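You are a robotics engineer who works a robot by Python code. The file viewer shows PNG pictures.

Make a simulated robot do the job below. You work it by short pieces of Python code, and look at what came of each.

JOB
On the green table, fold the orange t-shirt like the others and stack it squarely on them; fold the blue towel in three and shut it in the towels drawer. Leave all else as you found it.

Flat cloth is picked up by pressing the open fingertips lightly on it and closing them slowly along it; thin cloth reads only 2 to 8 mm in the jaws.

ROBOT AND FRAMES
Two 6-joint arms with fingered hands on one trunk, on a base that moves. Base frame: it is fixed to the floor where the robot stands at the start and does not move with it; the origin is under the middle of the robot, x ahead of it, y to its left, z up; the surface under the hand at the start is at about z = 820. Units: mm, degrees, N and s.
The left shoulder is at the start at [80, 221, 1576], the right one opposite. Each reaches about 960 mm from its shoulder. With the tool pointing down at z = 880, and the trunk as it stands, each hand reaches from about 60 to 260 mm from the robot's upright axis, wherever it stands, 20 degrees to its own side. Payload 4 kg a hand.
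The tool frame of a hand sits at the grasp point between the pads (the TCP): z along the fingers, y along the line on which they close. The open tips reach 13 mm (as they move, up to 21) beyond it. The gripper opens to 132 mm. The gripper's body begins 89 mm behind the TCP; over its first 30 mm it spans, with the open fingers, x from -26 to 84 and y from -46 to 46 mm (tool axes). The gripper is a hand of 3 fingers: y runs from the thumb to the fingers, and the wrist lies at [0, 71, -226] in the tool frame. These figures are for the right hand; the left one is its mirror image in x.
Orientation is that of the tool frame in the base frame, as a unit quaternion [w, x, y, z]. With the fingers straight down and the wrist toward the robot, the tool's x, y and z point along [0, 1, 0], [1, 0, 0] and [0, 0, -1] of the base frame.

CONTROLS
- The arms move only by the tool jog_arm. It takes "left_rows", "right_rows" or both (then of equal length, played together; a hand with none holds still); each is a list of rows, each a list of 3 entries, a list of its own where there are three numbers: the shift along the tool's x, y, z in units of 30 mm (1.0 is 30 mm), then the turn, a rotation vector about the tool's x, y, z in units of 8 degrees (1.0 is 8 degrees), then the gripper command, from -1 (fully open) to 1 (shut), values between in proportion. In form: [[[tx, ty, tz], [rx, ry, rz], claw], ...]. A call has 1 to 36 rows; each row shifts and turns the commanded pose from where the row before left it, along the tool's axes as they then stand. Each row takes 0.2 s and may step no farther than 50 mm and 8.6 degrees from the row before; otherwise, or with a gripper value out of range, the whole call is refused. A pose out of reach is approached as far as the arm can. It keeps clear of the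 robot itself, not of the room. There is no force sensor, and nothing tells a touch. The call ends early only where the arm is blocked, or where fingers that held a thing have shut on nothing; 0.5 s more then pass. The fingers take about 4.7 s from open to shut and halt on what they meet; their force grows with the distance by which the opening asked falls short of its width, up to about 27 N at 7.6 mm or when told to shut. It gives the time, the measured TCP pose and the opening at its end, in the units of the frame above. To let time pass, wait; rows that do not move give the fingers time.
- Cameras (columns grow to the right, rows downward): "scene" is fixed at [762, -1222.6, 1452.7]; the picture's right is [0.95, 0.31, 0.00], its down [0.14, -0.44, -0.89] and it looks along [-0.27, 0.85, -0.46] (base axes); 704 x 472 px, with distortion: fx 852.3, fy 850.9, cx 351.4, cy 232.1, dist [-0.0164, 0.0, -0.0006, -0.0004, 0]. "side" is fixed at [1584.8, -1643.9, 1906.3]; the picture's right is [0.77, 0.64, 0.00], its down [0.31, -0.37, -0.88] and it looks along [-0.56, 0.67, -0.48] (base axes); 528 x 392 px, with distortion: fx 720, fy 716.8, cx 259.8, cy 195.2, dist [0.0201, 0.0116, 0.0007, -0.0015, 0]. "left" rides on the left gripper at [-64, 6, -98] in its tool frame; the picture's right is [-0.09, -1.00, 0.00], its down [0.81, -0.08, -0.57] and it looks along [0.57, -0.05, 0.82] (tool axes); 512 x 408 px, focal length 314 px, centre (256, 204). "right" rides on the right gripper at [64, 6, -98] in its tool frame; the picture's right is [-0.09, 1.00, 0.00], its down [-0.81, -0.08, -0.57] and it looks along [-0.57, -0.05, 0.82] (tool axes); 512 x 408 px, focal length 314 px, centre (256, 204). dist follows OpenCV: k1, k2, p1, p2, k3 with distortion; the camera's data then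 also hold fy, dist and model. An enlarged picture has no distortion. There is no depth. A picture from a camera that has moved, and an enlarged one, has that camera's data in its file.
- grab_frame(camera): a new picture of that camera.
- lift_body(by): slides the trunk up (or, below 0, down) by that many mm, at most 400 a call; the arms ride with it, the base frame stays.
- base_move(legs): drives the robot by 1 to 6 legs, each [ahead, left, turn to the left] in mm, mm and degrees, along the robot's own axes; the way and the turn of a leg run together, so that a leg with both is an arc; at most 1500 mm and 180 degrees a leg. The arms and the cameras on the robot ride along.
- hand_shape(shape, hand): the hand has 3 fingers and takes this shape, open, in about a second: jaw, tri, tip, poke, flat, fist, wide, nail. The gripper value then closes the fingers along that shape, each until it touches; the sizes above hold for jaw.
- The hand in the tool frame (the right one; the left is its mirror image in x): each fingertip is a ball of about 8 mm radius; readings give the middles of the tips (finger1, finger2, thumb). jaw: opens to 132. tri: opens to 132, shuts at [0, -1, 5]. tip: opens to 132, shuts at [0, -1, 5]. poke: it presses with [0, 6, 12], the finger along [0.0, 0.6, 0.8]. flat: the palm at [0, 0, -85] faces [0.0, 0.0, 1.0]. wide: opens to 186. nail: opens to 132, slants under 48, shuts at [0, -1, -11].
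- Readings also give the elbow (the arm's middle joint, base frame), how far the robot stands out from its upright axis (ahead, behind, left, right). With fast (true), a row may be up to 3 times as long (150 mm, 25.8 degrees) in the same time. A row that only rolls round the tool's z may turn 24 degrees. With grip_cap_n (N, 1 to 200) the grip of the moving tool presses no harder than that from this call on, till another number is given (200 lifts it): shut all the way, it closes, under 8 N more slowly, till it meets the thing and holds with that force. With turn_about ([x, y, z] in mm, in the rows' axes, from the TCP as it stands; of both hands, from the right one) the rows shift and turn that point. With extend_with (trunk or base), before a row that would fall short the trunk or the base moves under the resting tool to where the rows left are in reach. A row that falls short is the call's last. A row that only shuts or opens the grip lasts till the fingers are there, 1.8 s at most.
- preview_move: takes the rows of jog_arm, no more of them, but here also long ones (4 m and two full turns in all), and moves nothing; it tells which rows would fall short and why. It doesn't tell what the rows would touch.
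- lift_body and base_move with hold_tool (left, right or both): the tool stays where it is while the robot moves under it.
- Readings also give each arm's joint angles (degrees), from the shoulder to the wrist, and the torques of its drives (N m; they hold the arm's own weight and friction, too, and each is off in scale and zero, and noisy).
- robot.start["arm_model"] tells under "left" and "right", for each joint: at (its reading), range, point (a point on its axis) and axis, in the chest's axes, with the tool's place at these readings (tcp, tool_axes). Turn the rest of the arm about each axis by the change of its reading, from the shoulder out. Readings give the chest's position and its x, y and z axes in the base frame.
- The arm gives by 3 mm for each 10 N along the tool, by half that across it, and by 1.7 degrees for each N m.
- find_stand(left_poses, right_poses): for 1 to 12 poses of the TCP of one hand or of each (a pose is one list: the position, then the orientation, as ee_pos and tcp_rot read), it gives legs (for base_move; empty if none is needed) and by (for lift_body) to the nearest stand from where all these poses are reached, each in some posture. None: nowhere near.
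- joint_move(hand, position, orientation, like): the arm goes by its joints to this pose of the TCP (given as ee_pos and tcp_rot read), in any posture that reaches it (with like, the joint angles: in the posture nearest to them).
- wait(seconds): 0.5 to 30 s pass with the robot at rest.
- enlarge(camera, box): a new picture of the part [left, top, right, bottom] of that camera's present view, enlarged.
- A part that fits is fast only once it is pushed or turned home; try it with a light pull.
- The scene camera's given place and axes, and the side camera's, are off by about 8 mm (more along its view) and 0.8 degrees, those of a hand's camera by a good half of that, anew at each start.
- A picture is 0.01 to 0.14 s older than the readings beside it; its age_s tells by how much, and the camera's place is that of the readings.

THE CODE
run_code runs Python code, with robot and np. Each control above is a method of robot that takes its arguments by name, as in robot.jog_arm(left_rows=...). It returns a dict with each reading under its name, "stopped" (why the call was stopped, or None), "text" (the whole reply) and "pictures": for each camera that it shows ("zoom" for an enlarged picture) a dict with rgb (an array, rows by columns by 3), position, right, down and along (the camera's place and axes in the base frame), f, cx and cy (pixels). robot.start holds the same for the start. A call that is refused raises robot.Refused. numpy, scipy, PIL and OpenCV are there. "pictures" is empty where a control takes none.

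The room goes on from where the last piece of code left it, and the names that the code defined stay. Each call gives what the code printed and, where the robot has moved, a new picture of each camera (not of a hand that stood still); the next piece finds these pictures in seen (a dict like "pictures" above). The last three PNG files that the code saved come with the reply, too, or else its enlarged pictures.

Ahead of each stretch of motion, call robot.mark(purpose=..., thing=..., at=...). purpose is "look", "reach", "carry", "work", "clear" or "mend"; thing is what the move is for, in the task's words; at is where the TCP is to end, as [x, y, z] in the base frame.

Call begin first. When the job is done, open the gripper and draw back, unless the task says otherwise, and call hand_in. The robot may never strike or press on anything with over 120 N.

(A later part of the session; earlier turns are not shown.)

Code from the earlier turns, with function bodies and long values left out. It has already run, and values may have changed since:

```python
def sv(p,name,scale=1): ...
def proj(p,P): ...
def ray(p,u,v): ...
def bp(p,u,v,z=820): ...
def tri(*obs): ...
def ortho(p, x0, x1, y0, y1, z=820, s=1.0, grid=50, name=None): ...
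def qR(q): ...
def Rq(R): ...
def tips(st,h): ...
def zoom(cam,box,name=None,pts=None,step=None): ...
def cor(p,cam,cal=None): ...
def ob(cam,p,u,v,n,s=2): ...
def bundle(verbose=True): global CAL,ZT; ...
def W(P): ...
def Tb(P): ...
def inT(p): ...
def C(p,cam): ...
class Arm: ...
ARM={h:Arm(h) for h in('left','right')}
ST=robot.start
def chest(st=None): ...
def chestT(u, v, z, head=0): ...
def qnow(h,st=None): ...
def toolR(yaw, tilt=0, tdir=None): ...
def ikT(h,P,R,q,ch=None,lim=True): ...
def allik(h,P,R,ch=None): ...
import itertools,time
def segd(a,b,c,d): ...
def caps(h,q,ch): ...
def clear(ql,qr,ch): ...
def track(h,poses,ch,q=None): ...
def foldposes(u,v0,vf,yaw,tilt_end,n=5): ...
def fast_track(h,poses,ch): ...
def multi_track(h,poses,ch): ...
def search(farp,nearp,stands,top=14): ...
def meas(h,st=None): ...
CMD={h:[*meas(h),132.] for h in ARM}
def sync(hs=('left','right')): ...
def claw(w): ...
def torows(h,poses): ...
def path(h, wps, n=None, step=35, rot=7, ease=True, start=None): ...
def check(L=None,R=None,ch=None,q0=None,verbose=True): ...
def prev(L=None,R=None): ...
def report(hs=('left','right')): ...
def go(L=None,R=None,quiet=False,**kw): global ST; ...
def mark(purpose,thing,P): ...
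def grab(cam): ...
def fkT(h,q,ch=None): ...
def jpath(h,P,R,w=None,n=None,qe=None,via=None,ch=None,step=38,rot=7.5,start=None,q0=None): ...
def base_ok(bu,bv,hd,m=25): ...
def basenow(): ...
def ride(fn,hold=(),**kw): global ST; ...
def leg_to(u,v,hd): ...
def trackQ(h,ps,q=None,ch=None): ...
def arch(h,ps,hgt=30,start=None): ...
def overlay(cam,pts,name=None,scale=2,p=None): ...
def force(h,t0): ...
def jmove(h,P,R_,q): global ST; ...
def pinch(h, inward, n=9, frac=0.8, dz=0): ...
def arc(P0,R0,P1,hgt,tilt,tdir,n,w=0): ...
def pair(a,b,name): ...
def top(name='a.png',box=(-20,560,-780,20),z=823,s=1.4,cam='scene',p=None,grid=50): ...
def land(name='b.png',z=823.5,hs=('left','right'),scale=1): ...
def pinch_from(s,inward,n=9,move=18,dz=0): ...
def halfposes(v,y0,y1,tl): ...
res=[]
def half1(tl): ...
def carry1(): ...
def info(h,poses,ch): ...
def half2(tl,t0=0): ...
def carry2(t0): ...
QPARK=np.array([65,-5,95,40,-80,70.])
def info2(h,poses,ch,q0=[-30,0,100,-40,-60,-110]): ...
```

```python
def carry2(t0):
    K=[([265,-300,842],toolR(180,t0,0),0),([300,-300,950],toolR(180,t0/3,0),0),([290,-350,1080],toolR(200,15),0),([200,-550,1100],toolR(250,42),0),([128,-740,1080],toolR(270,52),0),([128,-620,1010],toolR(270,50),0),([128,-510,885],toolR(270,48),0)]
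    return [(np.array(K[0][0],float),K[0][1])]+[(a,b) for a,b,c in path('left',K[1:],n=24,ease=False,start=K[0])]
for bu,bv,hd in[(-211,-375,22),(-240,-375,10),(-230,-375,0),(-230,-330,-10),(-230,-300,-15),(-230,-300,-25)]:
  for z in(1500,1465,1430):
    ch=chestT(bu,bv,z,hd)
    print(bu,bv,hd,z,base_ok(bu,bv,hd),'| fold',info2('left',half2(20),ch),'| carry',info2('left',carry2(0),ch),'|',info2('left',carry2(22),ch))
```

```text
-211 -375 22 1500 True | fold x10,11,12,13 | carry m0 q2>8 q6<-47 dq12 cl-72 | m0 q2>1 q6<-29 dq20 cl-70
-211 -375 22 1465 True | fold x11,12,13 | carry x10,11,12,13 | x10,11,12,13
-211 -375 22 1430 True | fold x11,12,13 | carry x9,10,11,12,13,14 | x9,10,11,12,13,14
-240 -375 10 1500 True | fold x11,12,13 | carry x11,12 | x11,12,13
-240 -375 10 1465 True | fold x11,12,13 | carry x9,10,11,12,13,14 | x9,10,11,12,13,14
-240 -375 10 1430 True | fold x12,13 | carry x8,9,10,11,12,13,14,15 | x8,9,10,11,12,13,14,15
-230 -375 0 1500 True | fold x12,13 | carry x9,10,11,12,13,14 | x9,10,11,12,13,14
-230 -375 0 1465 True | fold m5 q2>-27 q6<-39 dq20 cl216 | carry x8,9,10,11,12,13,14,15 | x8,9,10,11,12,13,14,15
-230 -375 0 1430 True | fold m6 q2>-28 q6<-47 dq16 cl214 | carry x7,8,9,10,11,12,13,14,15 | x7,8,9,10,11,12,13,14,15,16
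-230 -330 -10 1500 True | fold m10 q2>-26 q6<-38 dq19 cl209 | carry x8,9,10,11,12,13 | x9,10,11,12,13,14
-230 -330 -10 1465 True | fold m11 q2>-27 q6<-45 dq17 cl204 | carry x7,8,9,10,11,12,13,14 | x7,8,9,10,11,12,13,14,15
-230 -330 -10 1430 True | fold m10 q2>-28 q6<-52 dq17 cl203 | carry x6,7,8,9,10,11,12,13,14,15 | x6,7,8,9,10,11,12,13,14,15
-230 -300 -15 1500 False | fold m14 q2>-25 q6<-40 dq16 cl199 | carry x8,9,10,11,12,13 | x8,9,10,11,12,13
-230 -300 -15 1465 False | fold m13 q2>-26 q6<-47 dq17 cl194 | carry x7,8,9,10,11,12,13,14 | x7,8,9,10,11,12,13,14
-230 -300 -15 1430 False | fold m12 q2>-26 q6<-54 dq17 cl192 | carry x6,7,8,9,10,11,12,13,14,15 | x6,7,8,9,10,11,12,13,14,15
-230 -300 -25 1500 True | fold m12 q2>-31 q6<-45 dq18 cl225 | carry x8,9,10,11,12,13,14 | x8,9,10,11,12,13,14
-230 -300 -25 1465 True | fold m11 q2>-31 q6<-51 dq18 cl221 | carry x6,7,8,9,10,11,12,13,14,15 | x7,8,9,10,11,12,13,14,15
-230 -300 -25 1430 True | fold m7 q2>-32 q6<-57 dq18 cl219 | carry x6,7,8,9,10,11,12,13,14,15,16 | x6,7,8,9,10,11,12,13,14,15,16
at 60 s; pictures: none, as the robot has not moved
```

```python
L=path('left',[([50,-286,868],None,28),([60,-240,925],toolR(62,14,20),38)],n=8)
R=path('right',[([357,-205,872],None,28),([325,-290,950],toolR(-85,8,0),40)],n=8)
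check(L,R);t=robot.preview_move(left_rows=torows('left',L),right_rows=torows('right',R))['text'];print(t)
assert 'every row' in t
mark('clear','orange t-shirt, sides folded',[60,-240,925])
go(L,R)
mark('reach','orange t-shirt, hem',[48,-300,835])
ride(robot.base_move,legs=[leg_to(-230,-352,-8)])
top('a.png',z=826)
```

```text
left n 8 err 0.0 margin 10 max dq [4. 1. 3. 1. 3. 7.] end [ -34.  -16.  123.   32. -105.   79.]
right n 8 err 0.1 margin 29 max dq [1. 3. 5. 3. 3. 2.] end [ -6.   5. 104.  33. -86. 115.]
clear 78 at row 4
every row is in reach
left fingertips at the last pose, as now bent (base frame): [[503.0, -118.0, 925.0], [484.0, -103.0, 920.0], [469.0, -143.0, 916.0]]
right fingertips at the last pose, as now bent (base frame): [[745.0, -242.0, 946.0], [721.0, -240.0, 943.0], [736.0, -200.0, 946.0]]
left at [  59.9 -240.   924.2] off [-0.1  0.  -0.8] rot off 0.6 w 35.5 q [ -34.  -17.  124.   32. -104.   79.] tipz [925.4 920.6 914.4]
right at [ 324.8 -290.6  949.5] off [-0.2 -0.6 -0.5] rot off 0.3 w 37.1 q [ -6.   5. 105.  33. -86. 115.] tipz [945.6 942.4 945.8]
base [-234.1 -355.4   -7.7] chest [174.9, -189.8, 1465.5]
left at [  73.1 -369.5  924.1] off [0. 0. 0.] rot off 0.0 w 35.5 q [ -34.  -17.  124.   32. -104.   79.] tipz [925.3 920.5 914.3]
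right at [ 279.2 -544.4  950. ] off [0. 0. 0.] rot off 0.0 w 37.1 q [ -6.   5. 105.  33. -86. 115.] tipz [946.2 943.  946.2]
at 64 s; pictures: scene, right, left, side, a.png
```

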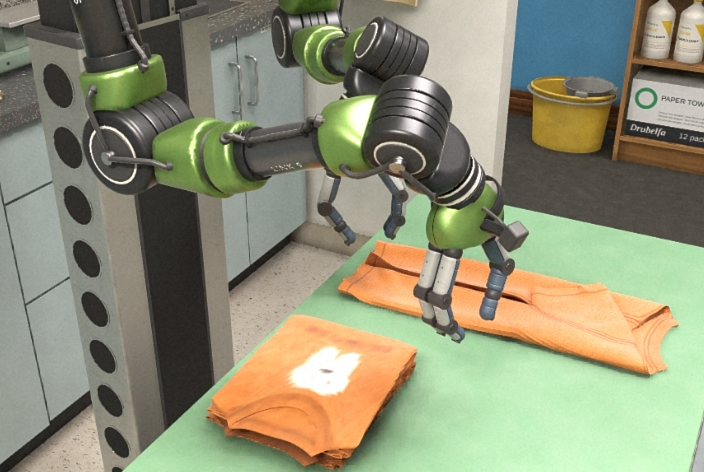

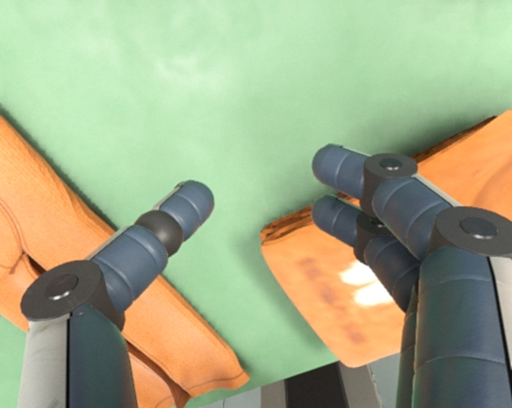

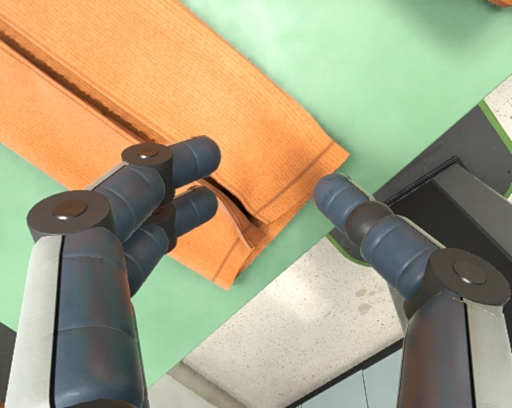

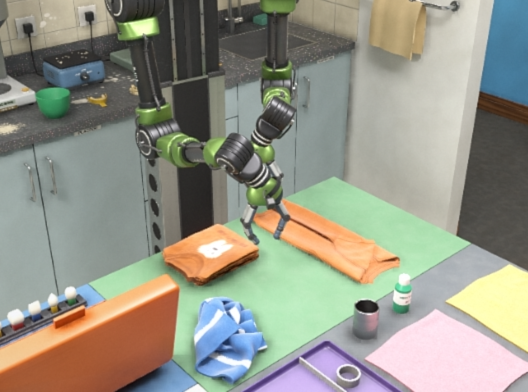

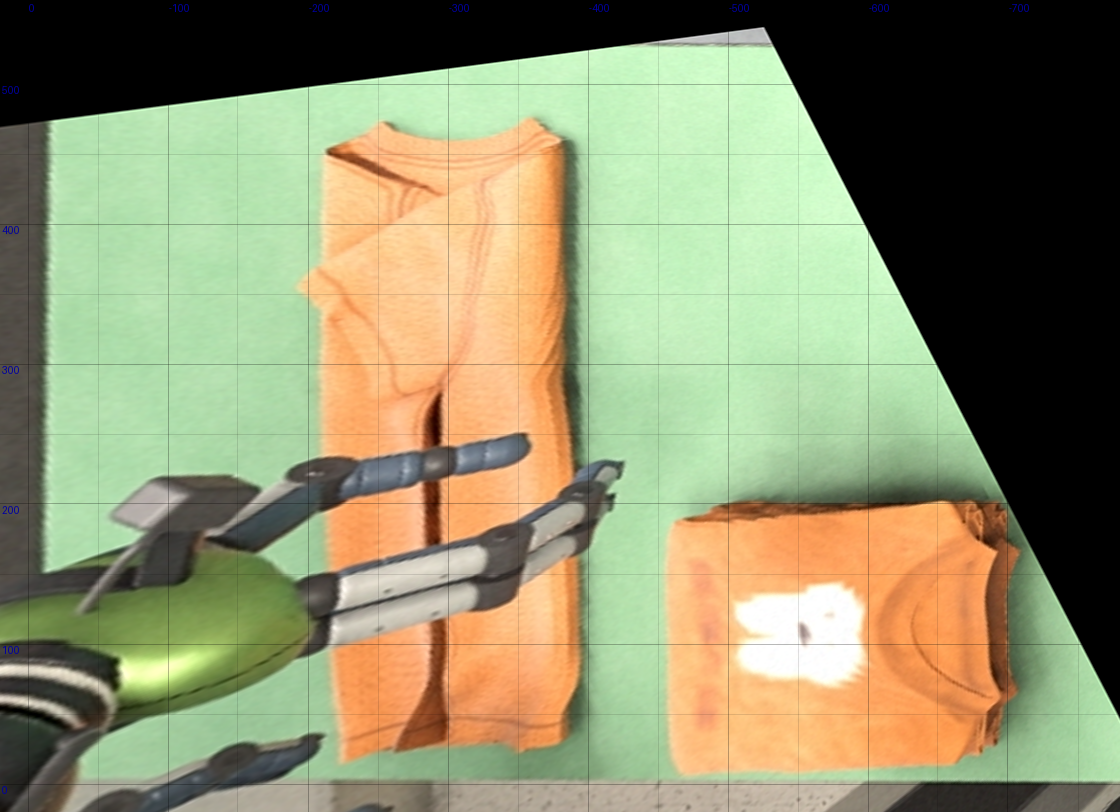

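```python
top('a.png',(0,200,-420,-180),z=826,s=4,cam='left',p=seen['left'],grid=20)
print(fkT('right',QPARK)[0],fkT('right',np.array([60,0,108,40,-85,70.]))[0])
qp=np.array([58,0,108,35,-88,80.]);Pp,Rp_=fkT('right',qp)
gL=np.array([50,-305,858.])
L=jpath('left',gL,toolR(180),40,qe=[-30,-20,115,-40,-50,-120],rot=8.2,via=[np.array([-35,-8,112,-5,-85,-25.])])
print(len(L));print(np.array([p[0] for p in L]).round()[::3].tolist())
R=jpath('right',Pp,Rp_,60,qe=qp,n=16);R+=[R[-1]]*(len(L)-len(R))
print(np.array([p[0] for p in R]).round()[:16:3].tolist())
check(L,R);prev(L,R)
```

```text
[   3.97 -958.61  836.79] [   67.17 -1008.34   968.62]
30
[[85.0, -376.0, 925.0], [150.0, -411.0, 932.0], [192.0, -441.0, 943.0], [211.0, -464.0, 951.0], [213.0, -478.0, 954.0], [204.0, -483.0, 951.0], [175.0, -472.0, 930.0], [135.0, -442.0, 902.0], [95.0, -395.0, 875.0], [61.0, -335.0, 860.0]]
[[280.0, -561.0, 950.0], [274.0, -664.0, 949.0], [245.0, -766.0, 948.0], [193.0, -859.0, 949.0], [121.0, -938.0, 949.0], [54.0, -988.0, 951.0]]
left n 30 err 0.0 margin 12 max dq [1. 2. 1. 3. 1. 8.] end [ -49.  -29.  120.  -35.  -70. -116.]
right n 30 err 0.0 margin 27 max dq [4. 0. 1. 0. 0. 2.] end [ 58.  -0. 108.  35. -88.  80.]
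clear 122 at row 0
every row is in reach
left fingertips at the last pose, as now bent (base frame): [[435.0, -173.0, 852.0], [431.0, -197.0, 852.0], [487.0, -194.0, 853.0]]
right fingertips at the last pose, as now bent (base frame): [[328.0, -885.0, 953.0], [320.0, -865.0, 943.0], [376.0, -856.0, 943.0]]
at 64 s; pictures: scene, side, a.png
```

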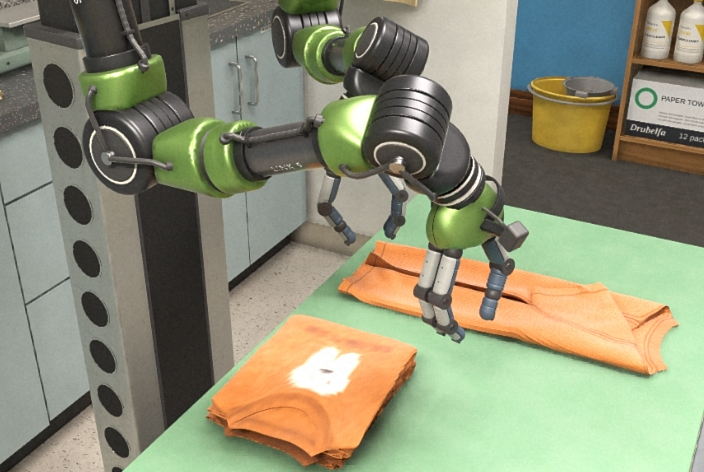

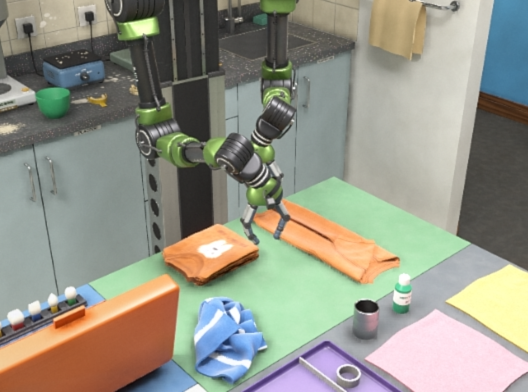

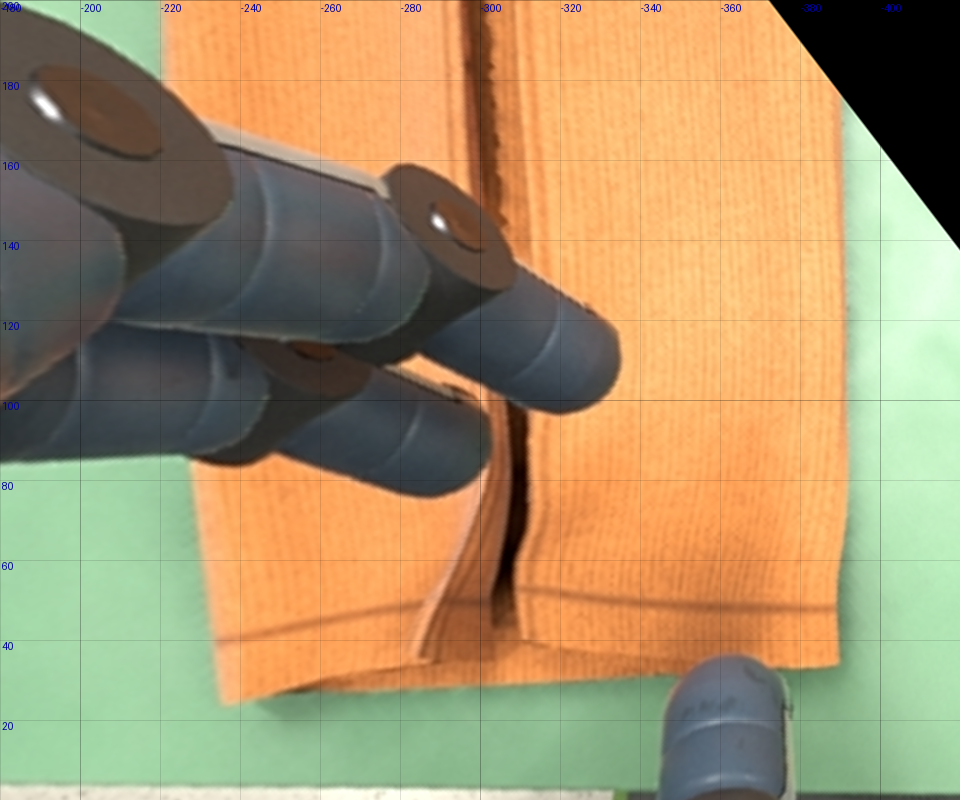

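```python
qp=np.array([68,-6,118,35,-92,80.]);Pp,Rp_=fkT('right',qp);print(Pp)
gL=np.array([60,-309,862.])
L=jpath('left',gL,toolR(180),40,qe=[-30,-20,115,-40,-50,-120],rot=8.2,via=[np.array([-38,-19,122,-5,-88,-25.])])
print(len(L));print(np.array([p[0] for p in L]).round()[::3].tolist())
R=jpath('right',Pp,Rp_,60,qe=qp,n=17);R+=[R[-1]]*(len(L)-len(R))
print(np.array([p[0] for p in R]).round()[:17:3].tolist())
check(L,R);t=robot.preview_move(left_rows=torows('left',L),right_rows=torows('right',R))['text'];print(t)
assert 'every row' in t and min(p[0][2] for p in L)>860 and min(p[0][2] for p in R)>945
go(L,R)
land('a.png',z=828,hs=('left',),scale=2)
```

```text
[ -30.81 -979.77  972.46]
30
[[81.0, -372.0, 925.0], [120.0, -389.0, 932.0], [143.0, -407.0, 942.0], [150.0, -424.0, 950.0], [143.0, -436.0, 951.0], [127.0, -439.0, 943.0], [107.0, -429.0, 926.0], [86.0, -405.0, 904.0], [69.0, -370.0, 882.0], [61.0, -329.0, 866.0]]
[[279.0, -561.0, 950.0], [265.0, -666.0, 952.0], [225.0, -768.0, 955.0], [162.0, -857.0, 960.0], [80.0, -928.0, 965.0], [-15.0, -975.0, 971.0]]
left n 30 err 0.2 margin 11 max dq [1. 1. 1. 3. 1. 8.] end [ -48.  -28.  119.  -34.  -70. -119.]
right n 30 err 0.0 margin 23 max dq [5. 1. 1. 0. 0. 2.] end [ 68.  -6. 118.  35. -92.  80.]
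clear 122 at row 0
every row is in reach
left fingertips at the last pose, as now bent (base frame): [[444.0, -178.0, 856.0], [440.0, -202.0, 856.0], [496.0, -200.0, 857.0]]
right fingertips at the last pose, as now bent (base frame): [[243.0, -860.0, 975.0], [238.0, -839.0, 965.0], [295.0, -838.0, 964.0]]
left at [  60.2 -309.4  862.3] off [ 0.2 -0.4  0.3] rot off 0.2 w 39.7 q [ -48.  -28.  120.  -34.  -70. -119.] tipz [857.3 855.7 858. ]
right at [ -30.2 -980.7  971.3] off [ 0.6 -1.  -1.2] rot off 0.3 w 58.9 q [ 68.  -6. 118.  35. -92.  80.] tipz [976.2 965.9 962.2]
at 71 s; pictures: scene, right, left, side, a.png
```

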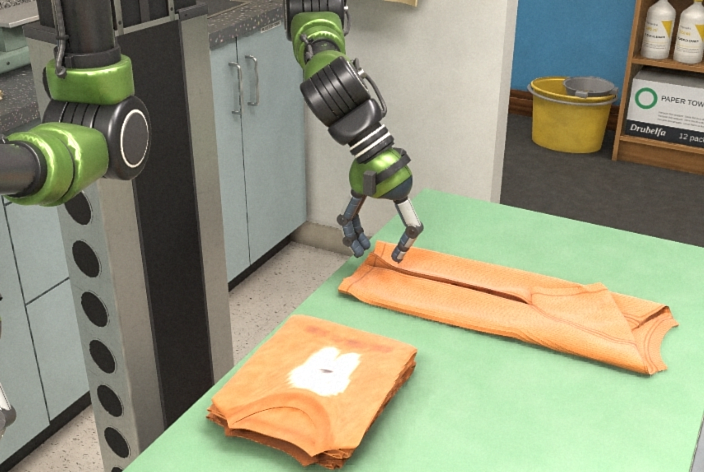

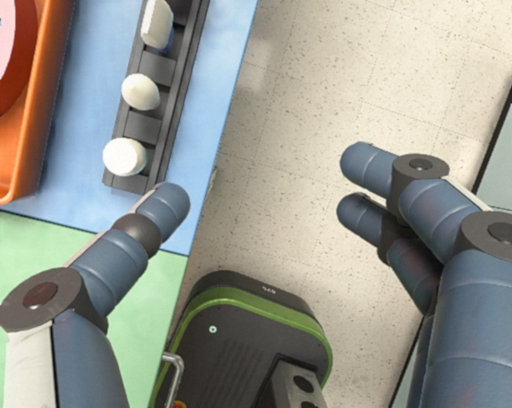

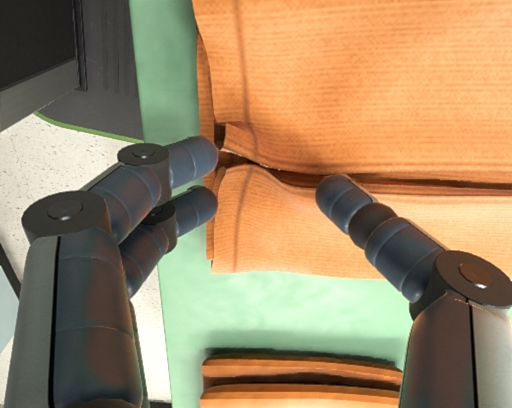

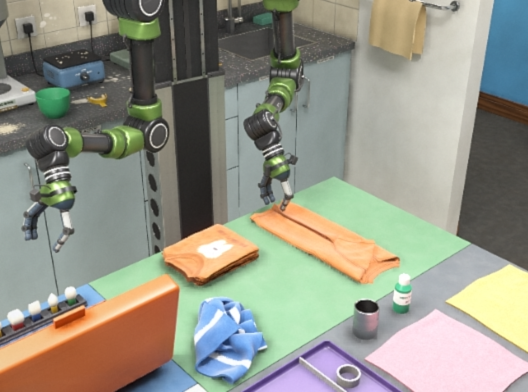

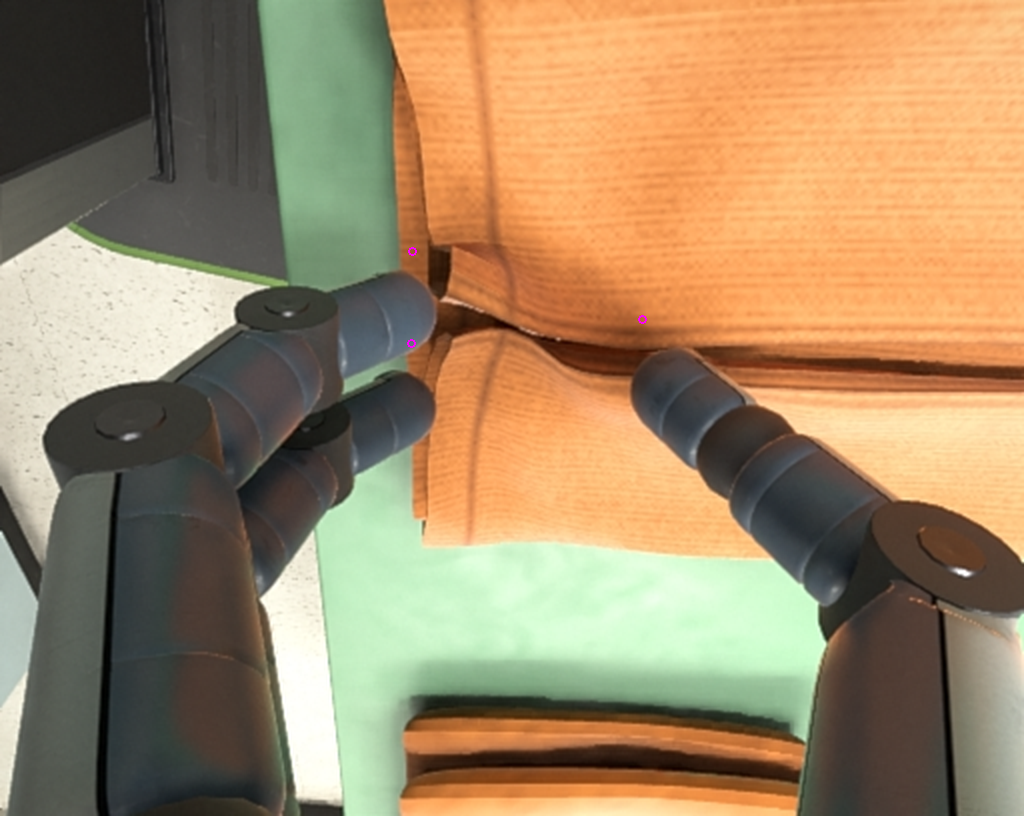

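```python
L=path('left',[([64,-311,850],None,None),([64,-311,836],None,None)],n=5)
L+=[L[-1]]+pinch_from(L[-1],[1,0,0],n=10,move=17,dz=-2)
check(L=L)
go(L=L);print(ST['left_fingertips'])
za=zoom('scene',[310,210,470,330]);sv(za,'a.png');top('b.png',z=826)
```

```text
left n 16 err 0.1 margin 28 max dq [0. 1. 1. 0. 1. 1.] end [ -43.  -25.  113.  -34.  -64. -121.]
clear 213 at row 0
left at [  80.3 -310.8  834.6] off [-0.7  0.2  0.6] rot off 0.2 w 9.6 q [ -43.  -26.  114.  -34.  -64. -120.] tipz [831.1 831.8 833.9]
[[-11.5, 8.3, 3.5], [11.5, 5.1, 2.8], [-0.4, -7.0, 0.7]]
at 74 s; pictures: scene, left, side, a.png, b.png
```

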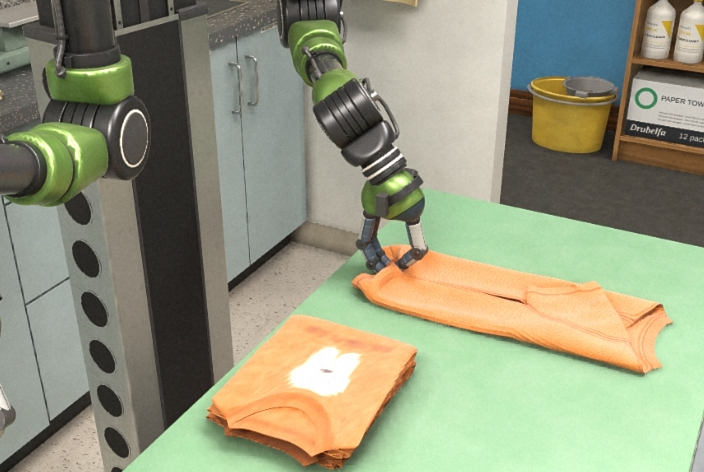

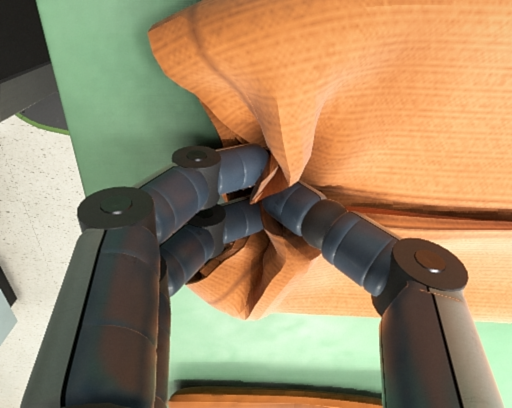

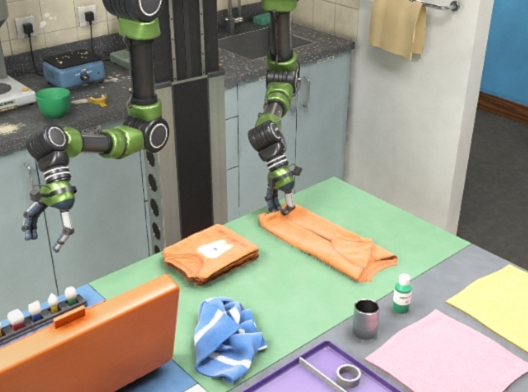

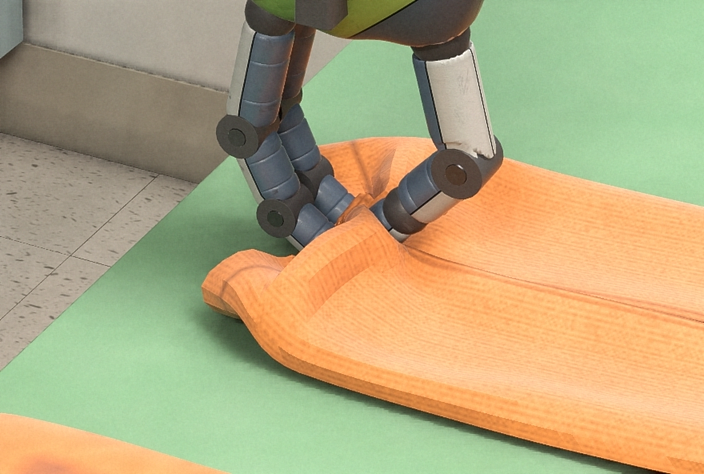

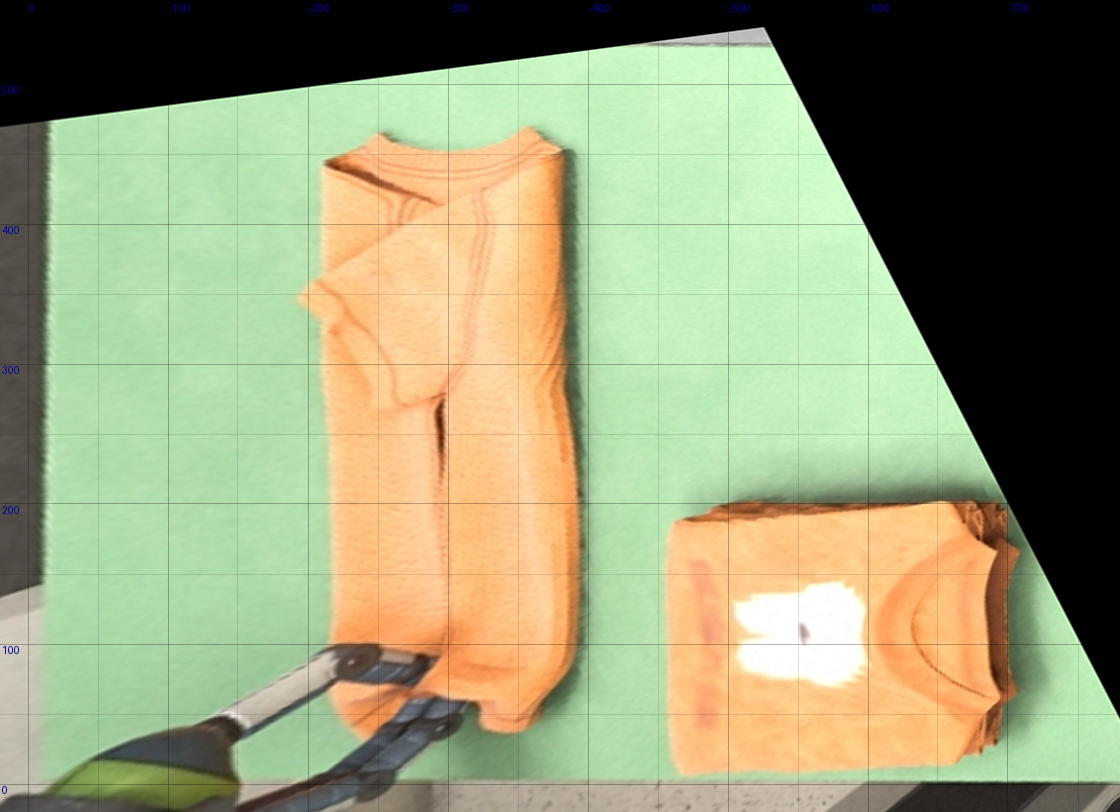

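```python
aL=arc(CMD['left'][0],CMD['left'][1],[400,-303,866],135,25,180,28)
check(L=aL);t=robot.preview_move(left_rows=torows('left',aL))['text'];print(t)
assert 'every row' in t
mark('work','orange t-shirt, fold hem to collar',[400,-303,866])
go(L=aL[:16])
za=zoom('scene',[380,90,704,400]);zb=zoom('side',[240,150,440,310]);pair(za,zb,'a.png')
```

```text
left n 28 err 0.1 margin 9 max dq [2. 3. 5. 2. 3. 3.] end [  -8.   35.   48.   -4.  -69. -163.]
clear 225 at row 0
every row is in reach
left fingertips at the last pose, as now bent (base frame): [[798.0, -233.0, 866.0], [797.0, -257.0, 866.0], [811.0, -247.0, 863.0]]
left at [ 280.6 -306.7  984.4] off [-0.  -0.7 -0.3] rot off 0.2 w 9.6 q [ -14.    9.  107.  -10.  -92. -160.] tipz [983.1 982.9 982.7]
at 78 s; pictures: scene, left, side, a.png
```

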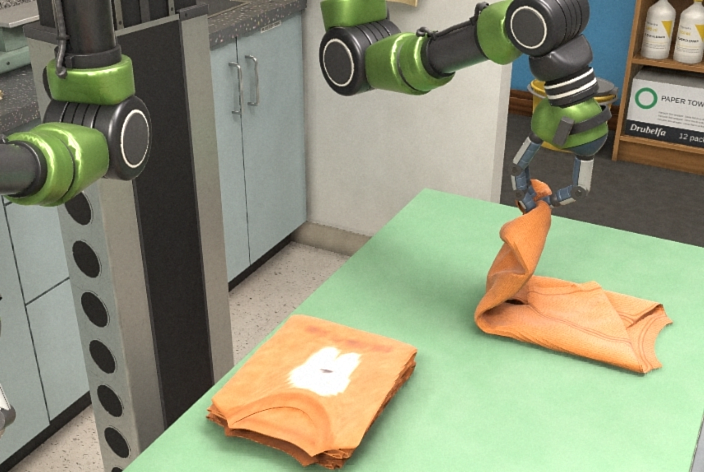

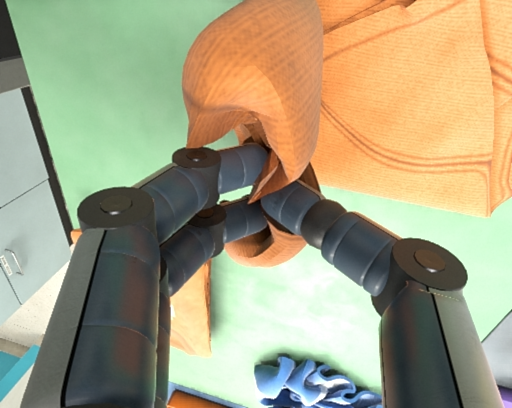

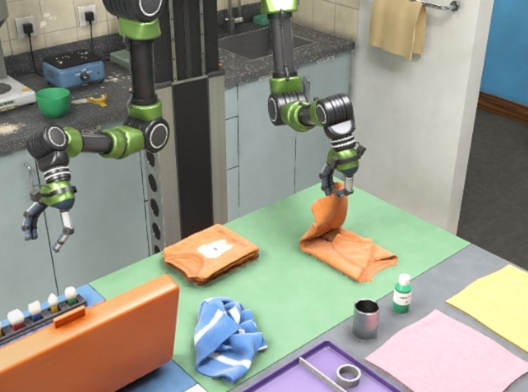

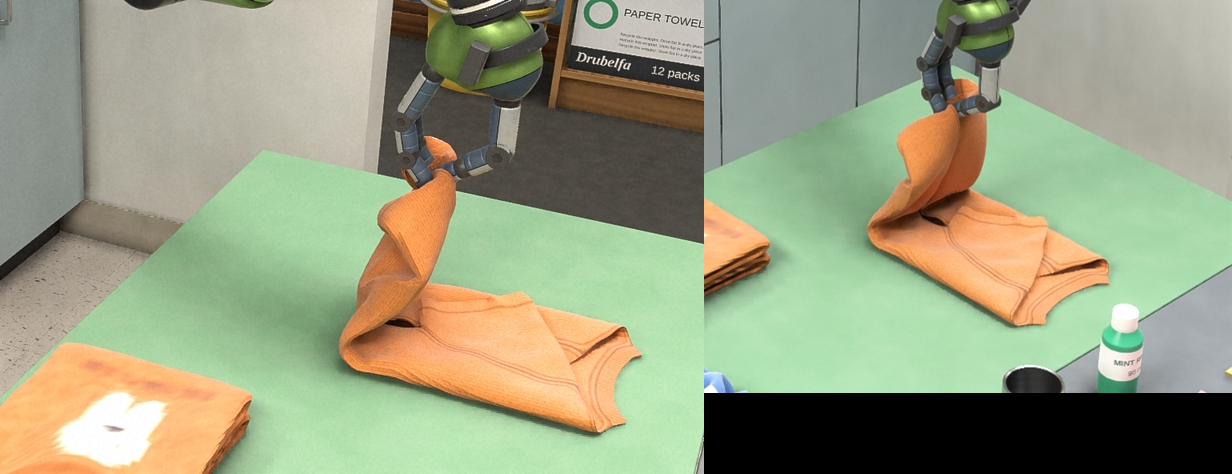

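```python
go(L=aL[16:])
za=zoom('scene',[450,200,704,400]);zb=zoom('side',[280,190,420,300]);pair(za,zb,'a.png');top('b.png',(150,530,-450,-150),z=830,s=2.5)
```

```text
left at [ 399.9 -304.1  865.2] off [-0.1 -1.1 -0.8] rot off 0.2 w 9.3 q [  -8.   33.   51.   -4.  -70. -163.] tipz [865.5 864.8 862.4]
at 82 s; pictures: scene, left, side, a.png, b.png
```

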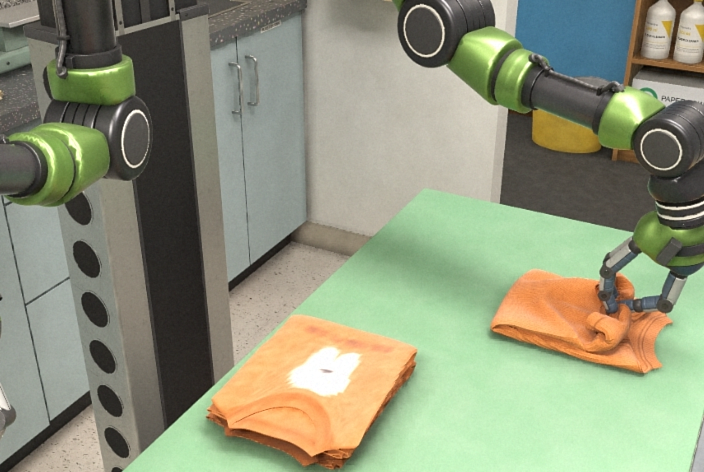

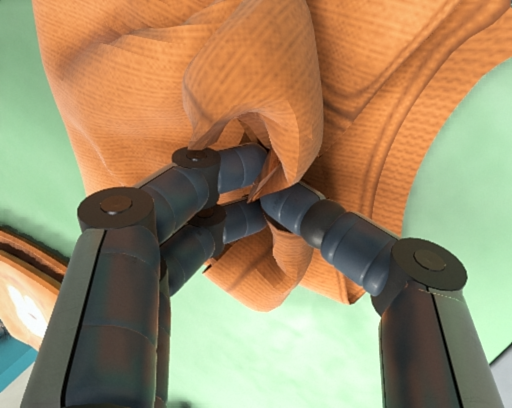

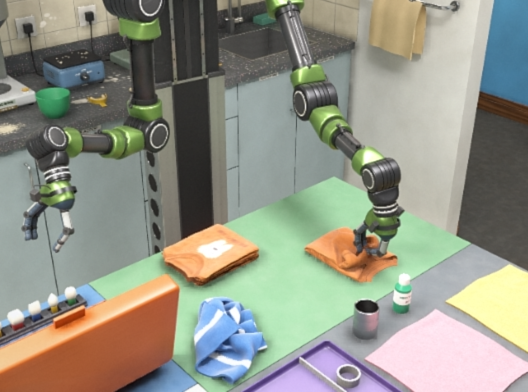

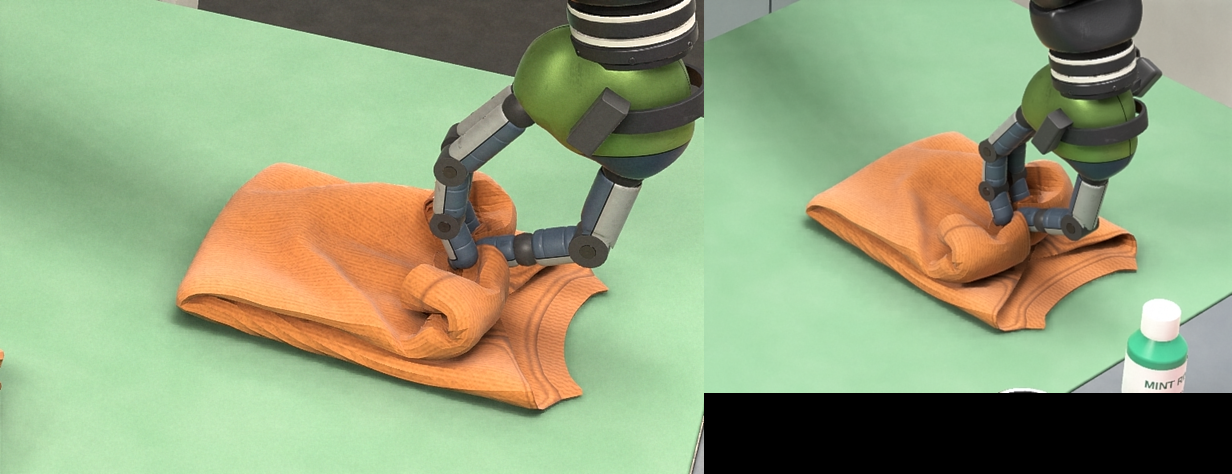

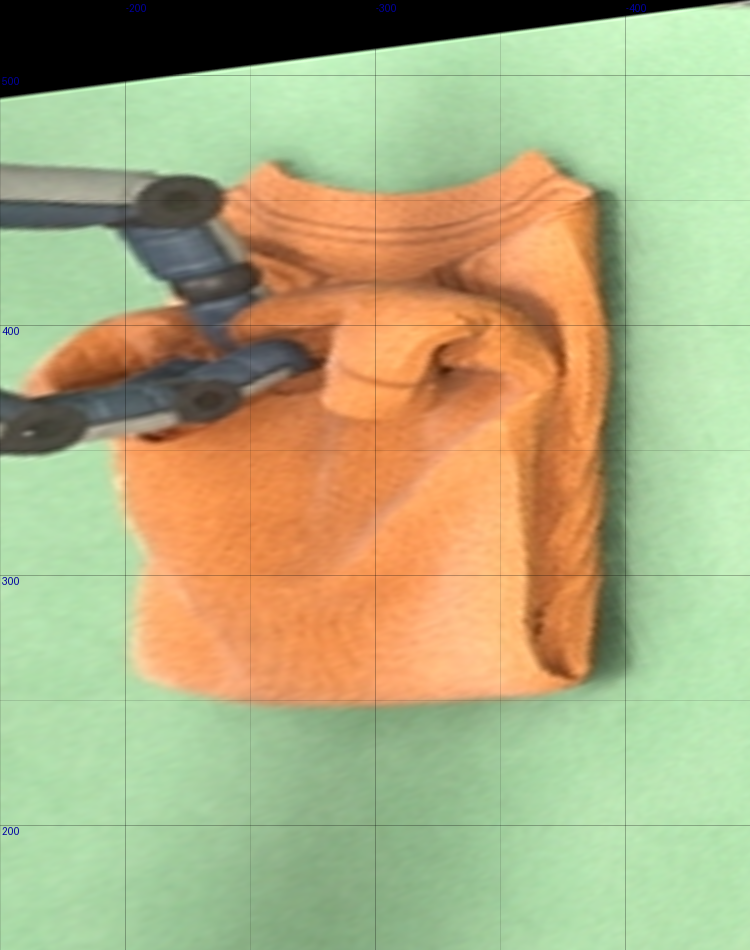

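```python
L=path('left',[([383,-304,862],toolR(180,22,180),0)],n=4,ease=False)
L+=path('left',[([388,-304,866],toolR(180,16,180),26)],n=6,ease=False,start=L[-1])
check(L=L);go(L=L)
za=zoom('scene',[450,200,704,400]);zb=zoom('side',[280,190,420,300]);pair(za,zb,'a.png');top('b.png',(150,530,-450,-150),z=830,s=2.5)
```

```text
left n 10 err 0.2 margin 9 max dq [0. 2. 3. 0. 0. 0.] end [ -10.   24.   66.   -8.  -67. -161.]
clear 318 at row 10
left at [ 387.6 -305.1  864.9] off [-0.4 -1.1 -1.1] rot off 0.3 w 24.0 q [ -10.   24.   67.   -8.  -68. -161.] tipz [866.1 864.9 853.9]
at 86 s; pictures: scene, left, side, a.png, b.png
```

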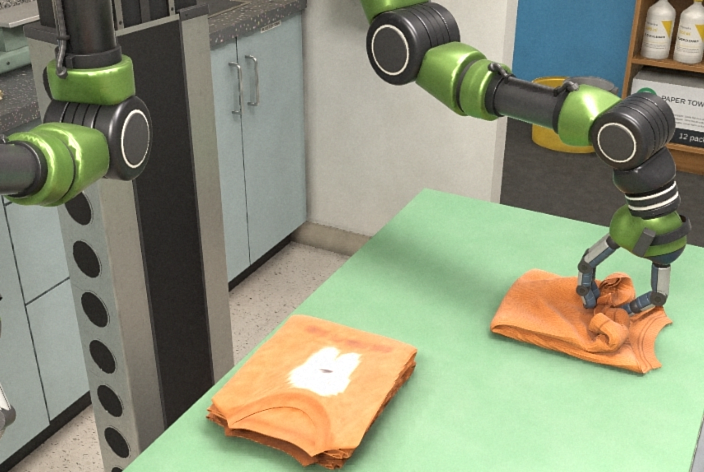

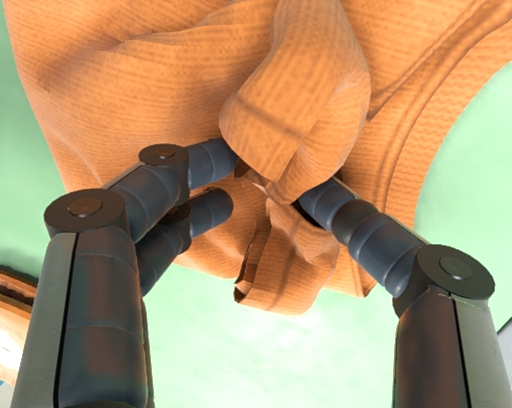

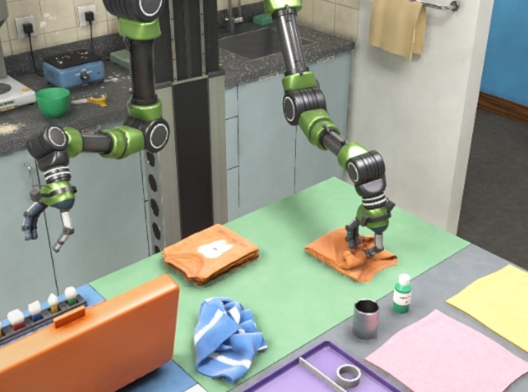

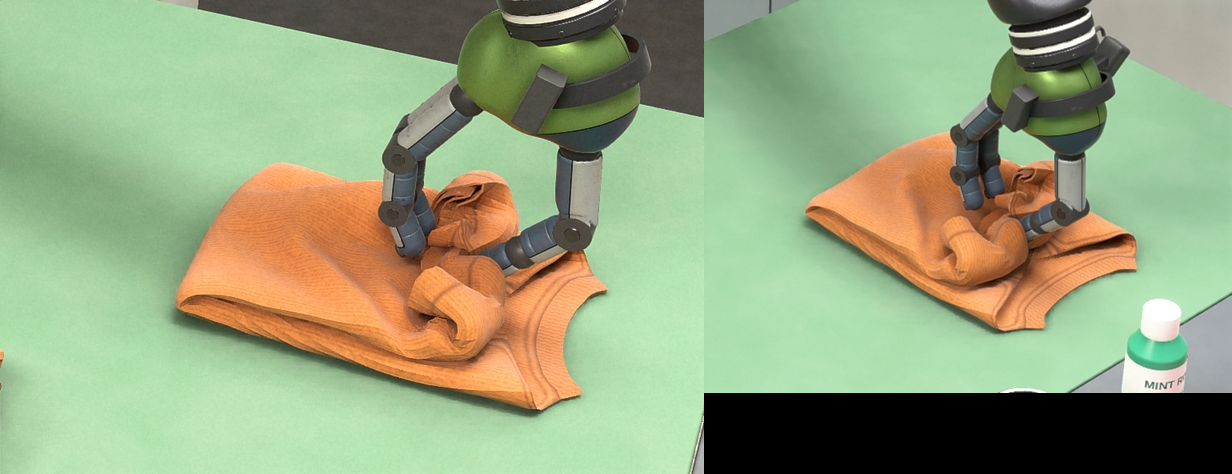

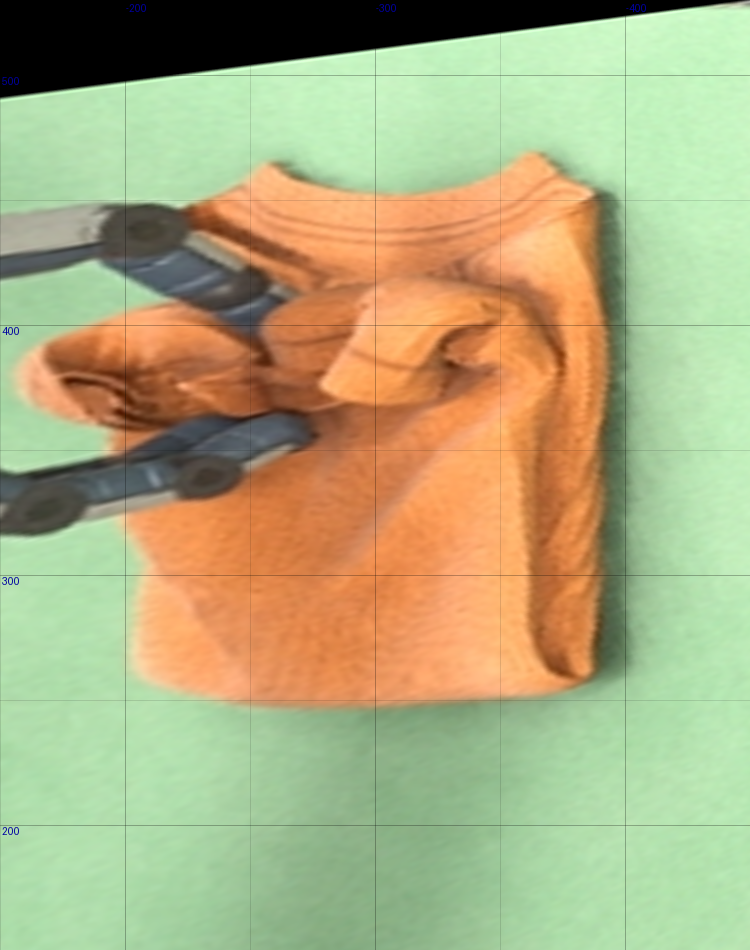

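```python
L=path('left',[([392,-304,864],toolR(180,2,0),30),([415,-304,864],toolR(180,16,0),34),([455,-304,860],toolR(180,20,0),34),([490,-304,858],toolR(180,20,0),34)],n=16)
check(L=L)
mark('work','orange t-shirt, stroke the hem flat',[490,-304,858])
go(L=L)
za=zoom('scene',[450,200,704,400]);zb=zoom('side',[280,190,420,300]);pair(za,zb,'a.png');top('b.png',(150,530,-450,-150),z=835,s=2.5)
```

```text
left n 16 err 0.1 margin 11 max dq [1. 3. 4. 3. 3. 3.] end [ -11.   20.   63.  -35.  -29. -139.]
clear 311 at row 11
left at [ 489.3 -305.   856.7] off [-0.7 -1.  -1.3] rot off 0.3 w 30.7 q [ -11.   19.   64.  -34.  -29. -140.] tipz [843.5 842.  860.1]
at 90 s; pictures: scene, left, side, a.png, b.png
```

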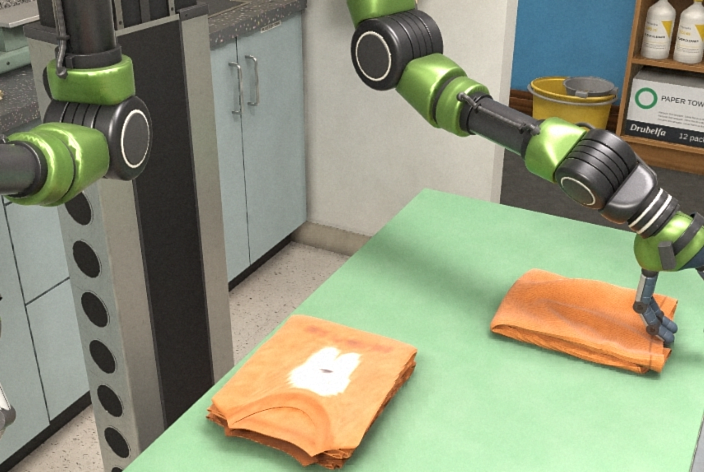

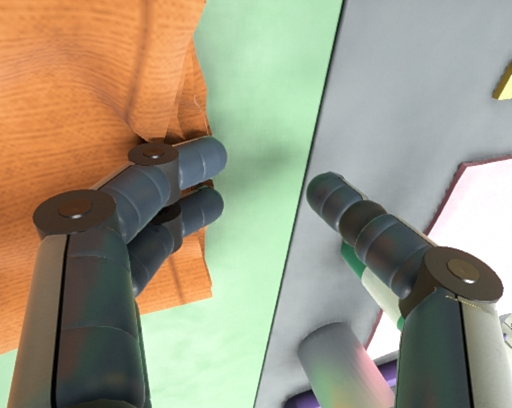

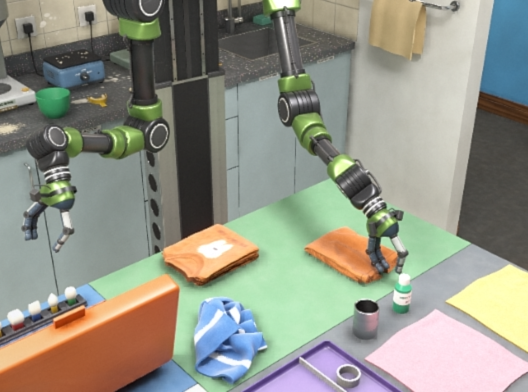

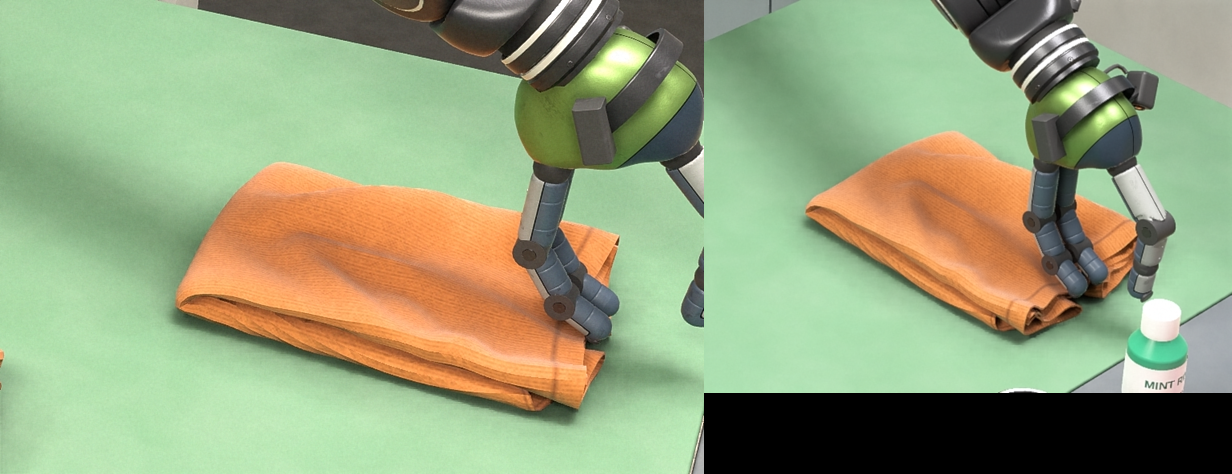

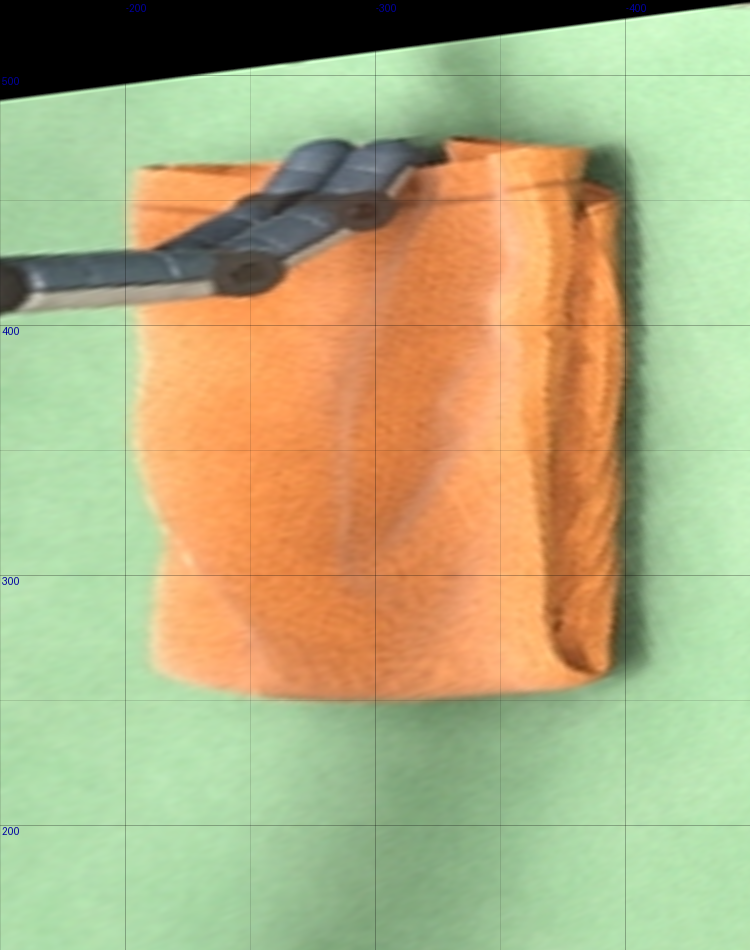

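```python
gP=np.array([270,-303,841.]);gRm=toolR(180,14,0)
L=path('left',[([480,-304,890],toolR(180,19,0),38),([350,-303,895],toolR(180,16,0),42),(gP+[0,0,22],gRm,42)],n=13)
q=check(L=L)
c0,Rc0=chest()
for dz in(70,100,115):
  for tl in(50,60):
    ch=(c0+[0,0,dz],Rc0)
    s0=(np.array([310,-303,1070.]),toolR(180,0,0),0)
    K=[([280,-400,1075],toolR(205,22),0),([190,-590,1075],toolR(250,tl-8),0),([128,-750,1070],toolR(270,tl),0),([128,-620,1000],toolR(270,tl-5),0),([128,-525,885],toolR(270,45),0)]
    ps=path('left',K,n=30,start=s0)
    q0,e=ikT('left',s0[0],s0[1],q['left'],ch);print(dz,tl,e.round(1),q0.round())
    check(L=ps,ch=ch,q0={'left':q0,'right':qnow('right')})
```

```text
left n 13 err 0.1 margin 25 max dq [1. 3. 5. 4. 4. 4.] end [ -22.  -10.  102.  -34.  -47. -137.]
clear 297 at row 13
70 50 0.1 [ -16.    6.  112.  -15.  -81. -159.]
left n 30 err 0.2 margin 3 max dq [4. 5. 4. 3. 5. 9.] end [-39.  -1.  86.   3. -82. -43.]
clear 147 at row 20
70 60 0.1 [ -16.    6.  112.  -15.  -81. -159.]
left n 30 err 0.2 margin 5 max dq [4. 5. 4. 3. 5. 8.] end [-39.  -1.  86.   3. -82. -43.]
clear 157 at row 20
100 50 0.0 [ -16.    5.  109.  -15.  -76. -158.]
left n 30 err 0.2 margin 7 max dq [4. 5. 4. 3. 5. 9.] end [-39.   0.  80.   3. -76. -44.]
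clear 147 at row 20
100 60 0.0 [ -16.    5.  109.  -15.  -76. -158.]
left n 30 err 0.2 margin 10 max dq [4. 4. 4. 3. 5. 8.] end [-39.   0.  80.   3. -76. -44.]
clear 157 at row 20
115 50 0.0 [ -16.    4.  107.  -16.  -74. -157.]
left n 30 err 0.2 margin 10 max dq [4. 5. 4. 3. 5. 9.] end [-39.   1.  76.   4. -74. -44.]
clear 147 at row 20
115 60 0.0 [ -16.    4.  107.  -16.  -74. -157.]
left n 30 err 0.2 margin 12 max dq [4. 4. 4. 3. 5. 8.] end [-39.   1.  76.   4. -74. -44.]
clear 157 at row 20
at 90 s; pictures: none, as the robot has not moved
```

```python
L=path('left',[([490,-304,882],toolR(180,20,0),36),([380,-303,900],toolR(180,16,0),42),(gP+[0,0,26],gRm,42)],n=13)
check(L=L)
mark('reach','folded orange t-shirt, crease',gP)
go(L=L)
land('a.png',z=830,hs=('left',),scale=2)
za=zoom('scene',[450,200,704,400]);zb=zoom('side',[280,190,420,300]);pair(za,zb,'b.png')
top('c.png',(150,400,-450,-150),z=832,s=3,cam='left',grid=20)
```

```text
left n 13 err 0.1 margin 24 max dq [1. 4. 6. 2. 3. 3.] end [ -22.  -10.  103.  -33.  -48. -137.]
clear 297 at row 13
left at [ 270.2 -303.8  866.8] off [ 0.2 -0.8 -0.2] rot off 0.2 w 42.2 q [ -22.  -11.  104.  -33.  -48. -137.] tipz [854.4 853.9 869.9]
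at 93 s; pictures: scene, left, side, a.png, b.png, c.png
```

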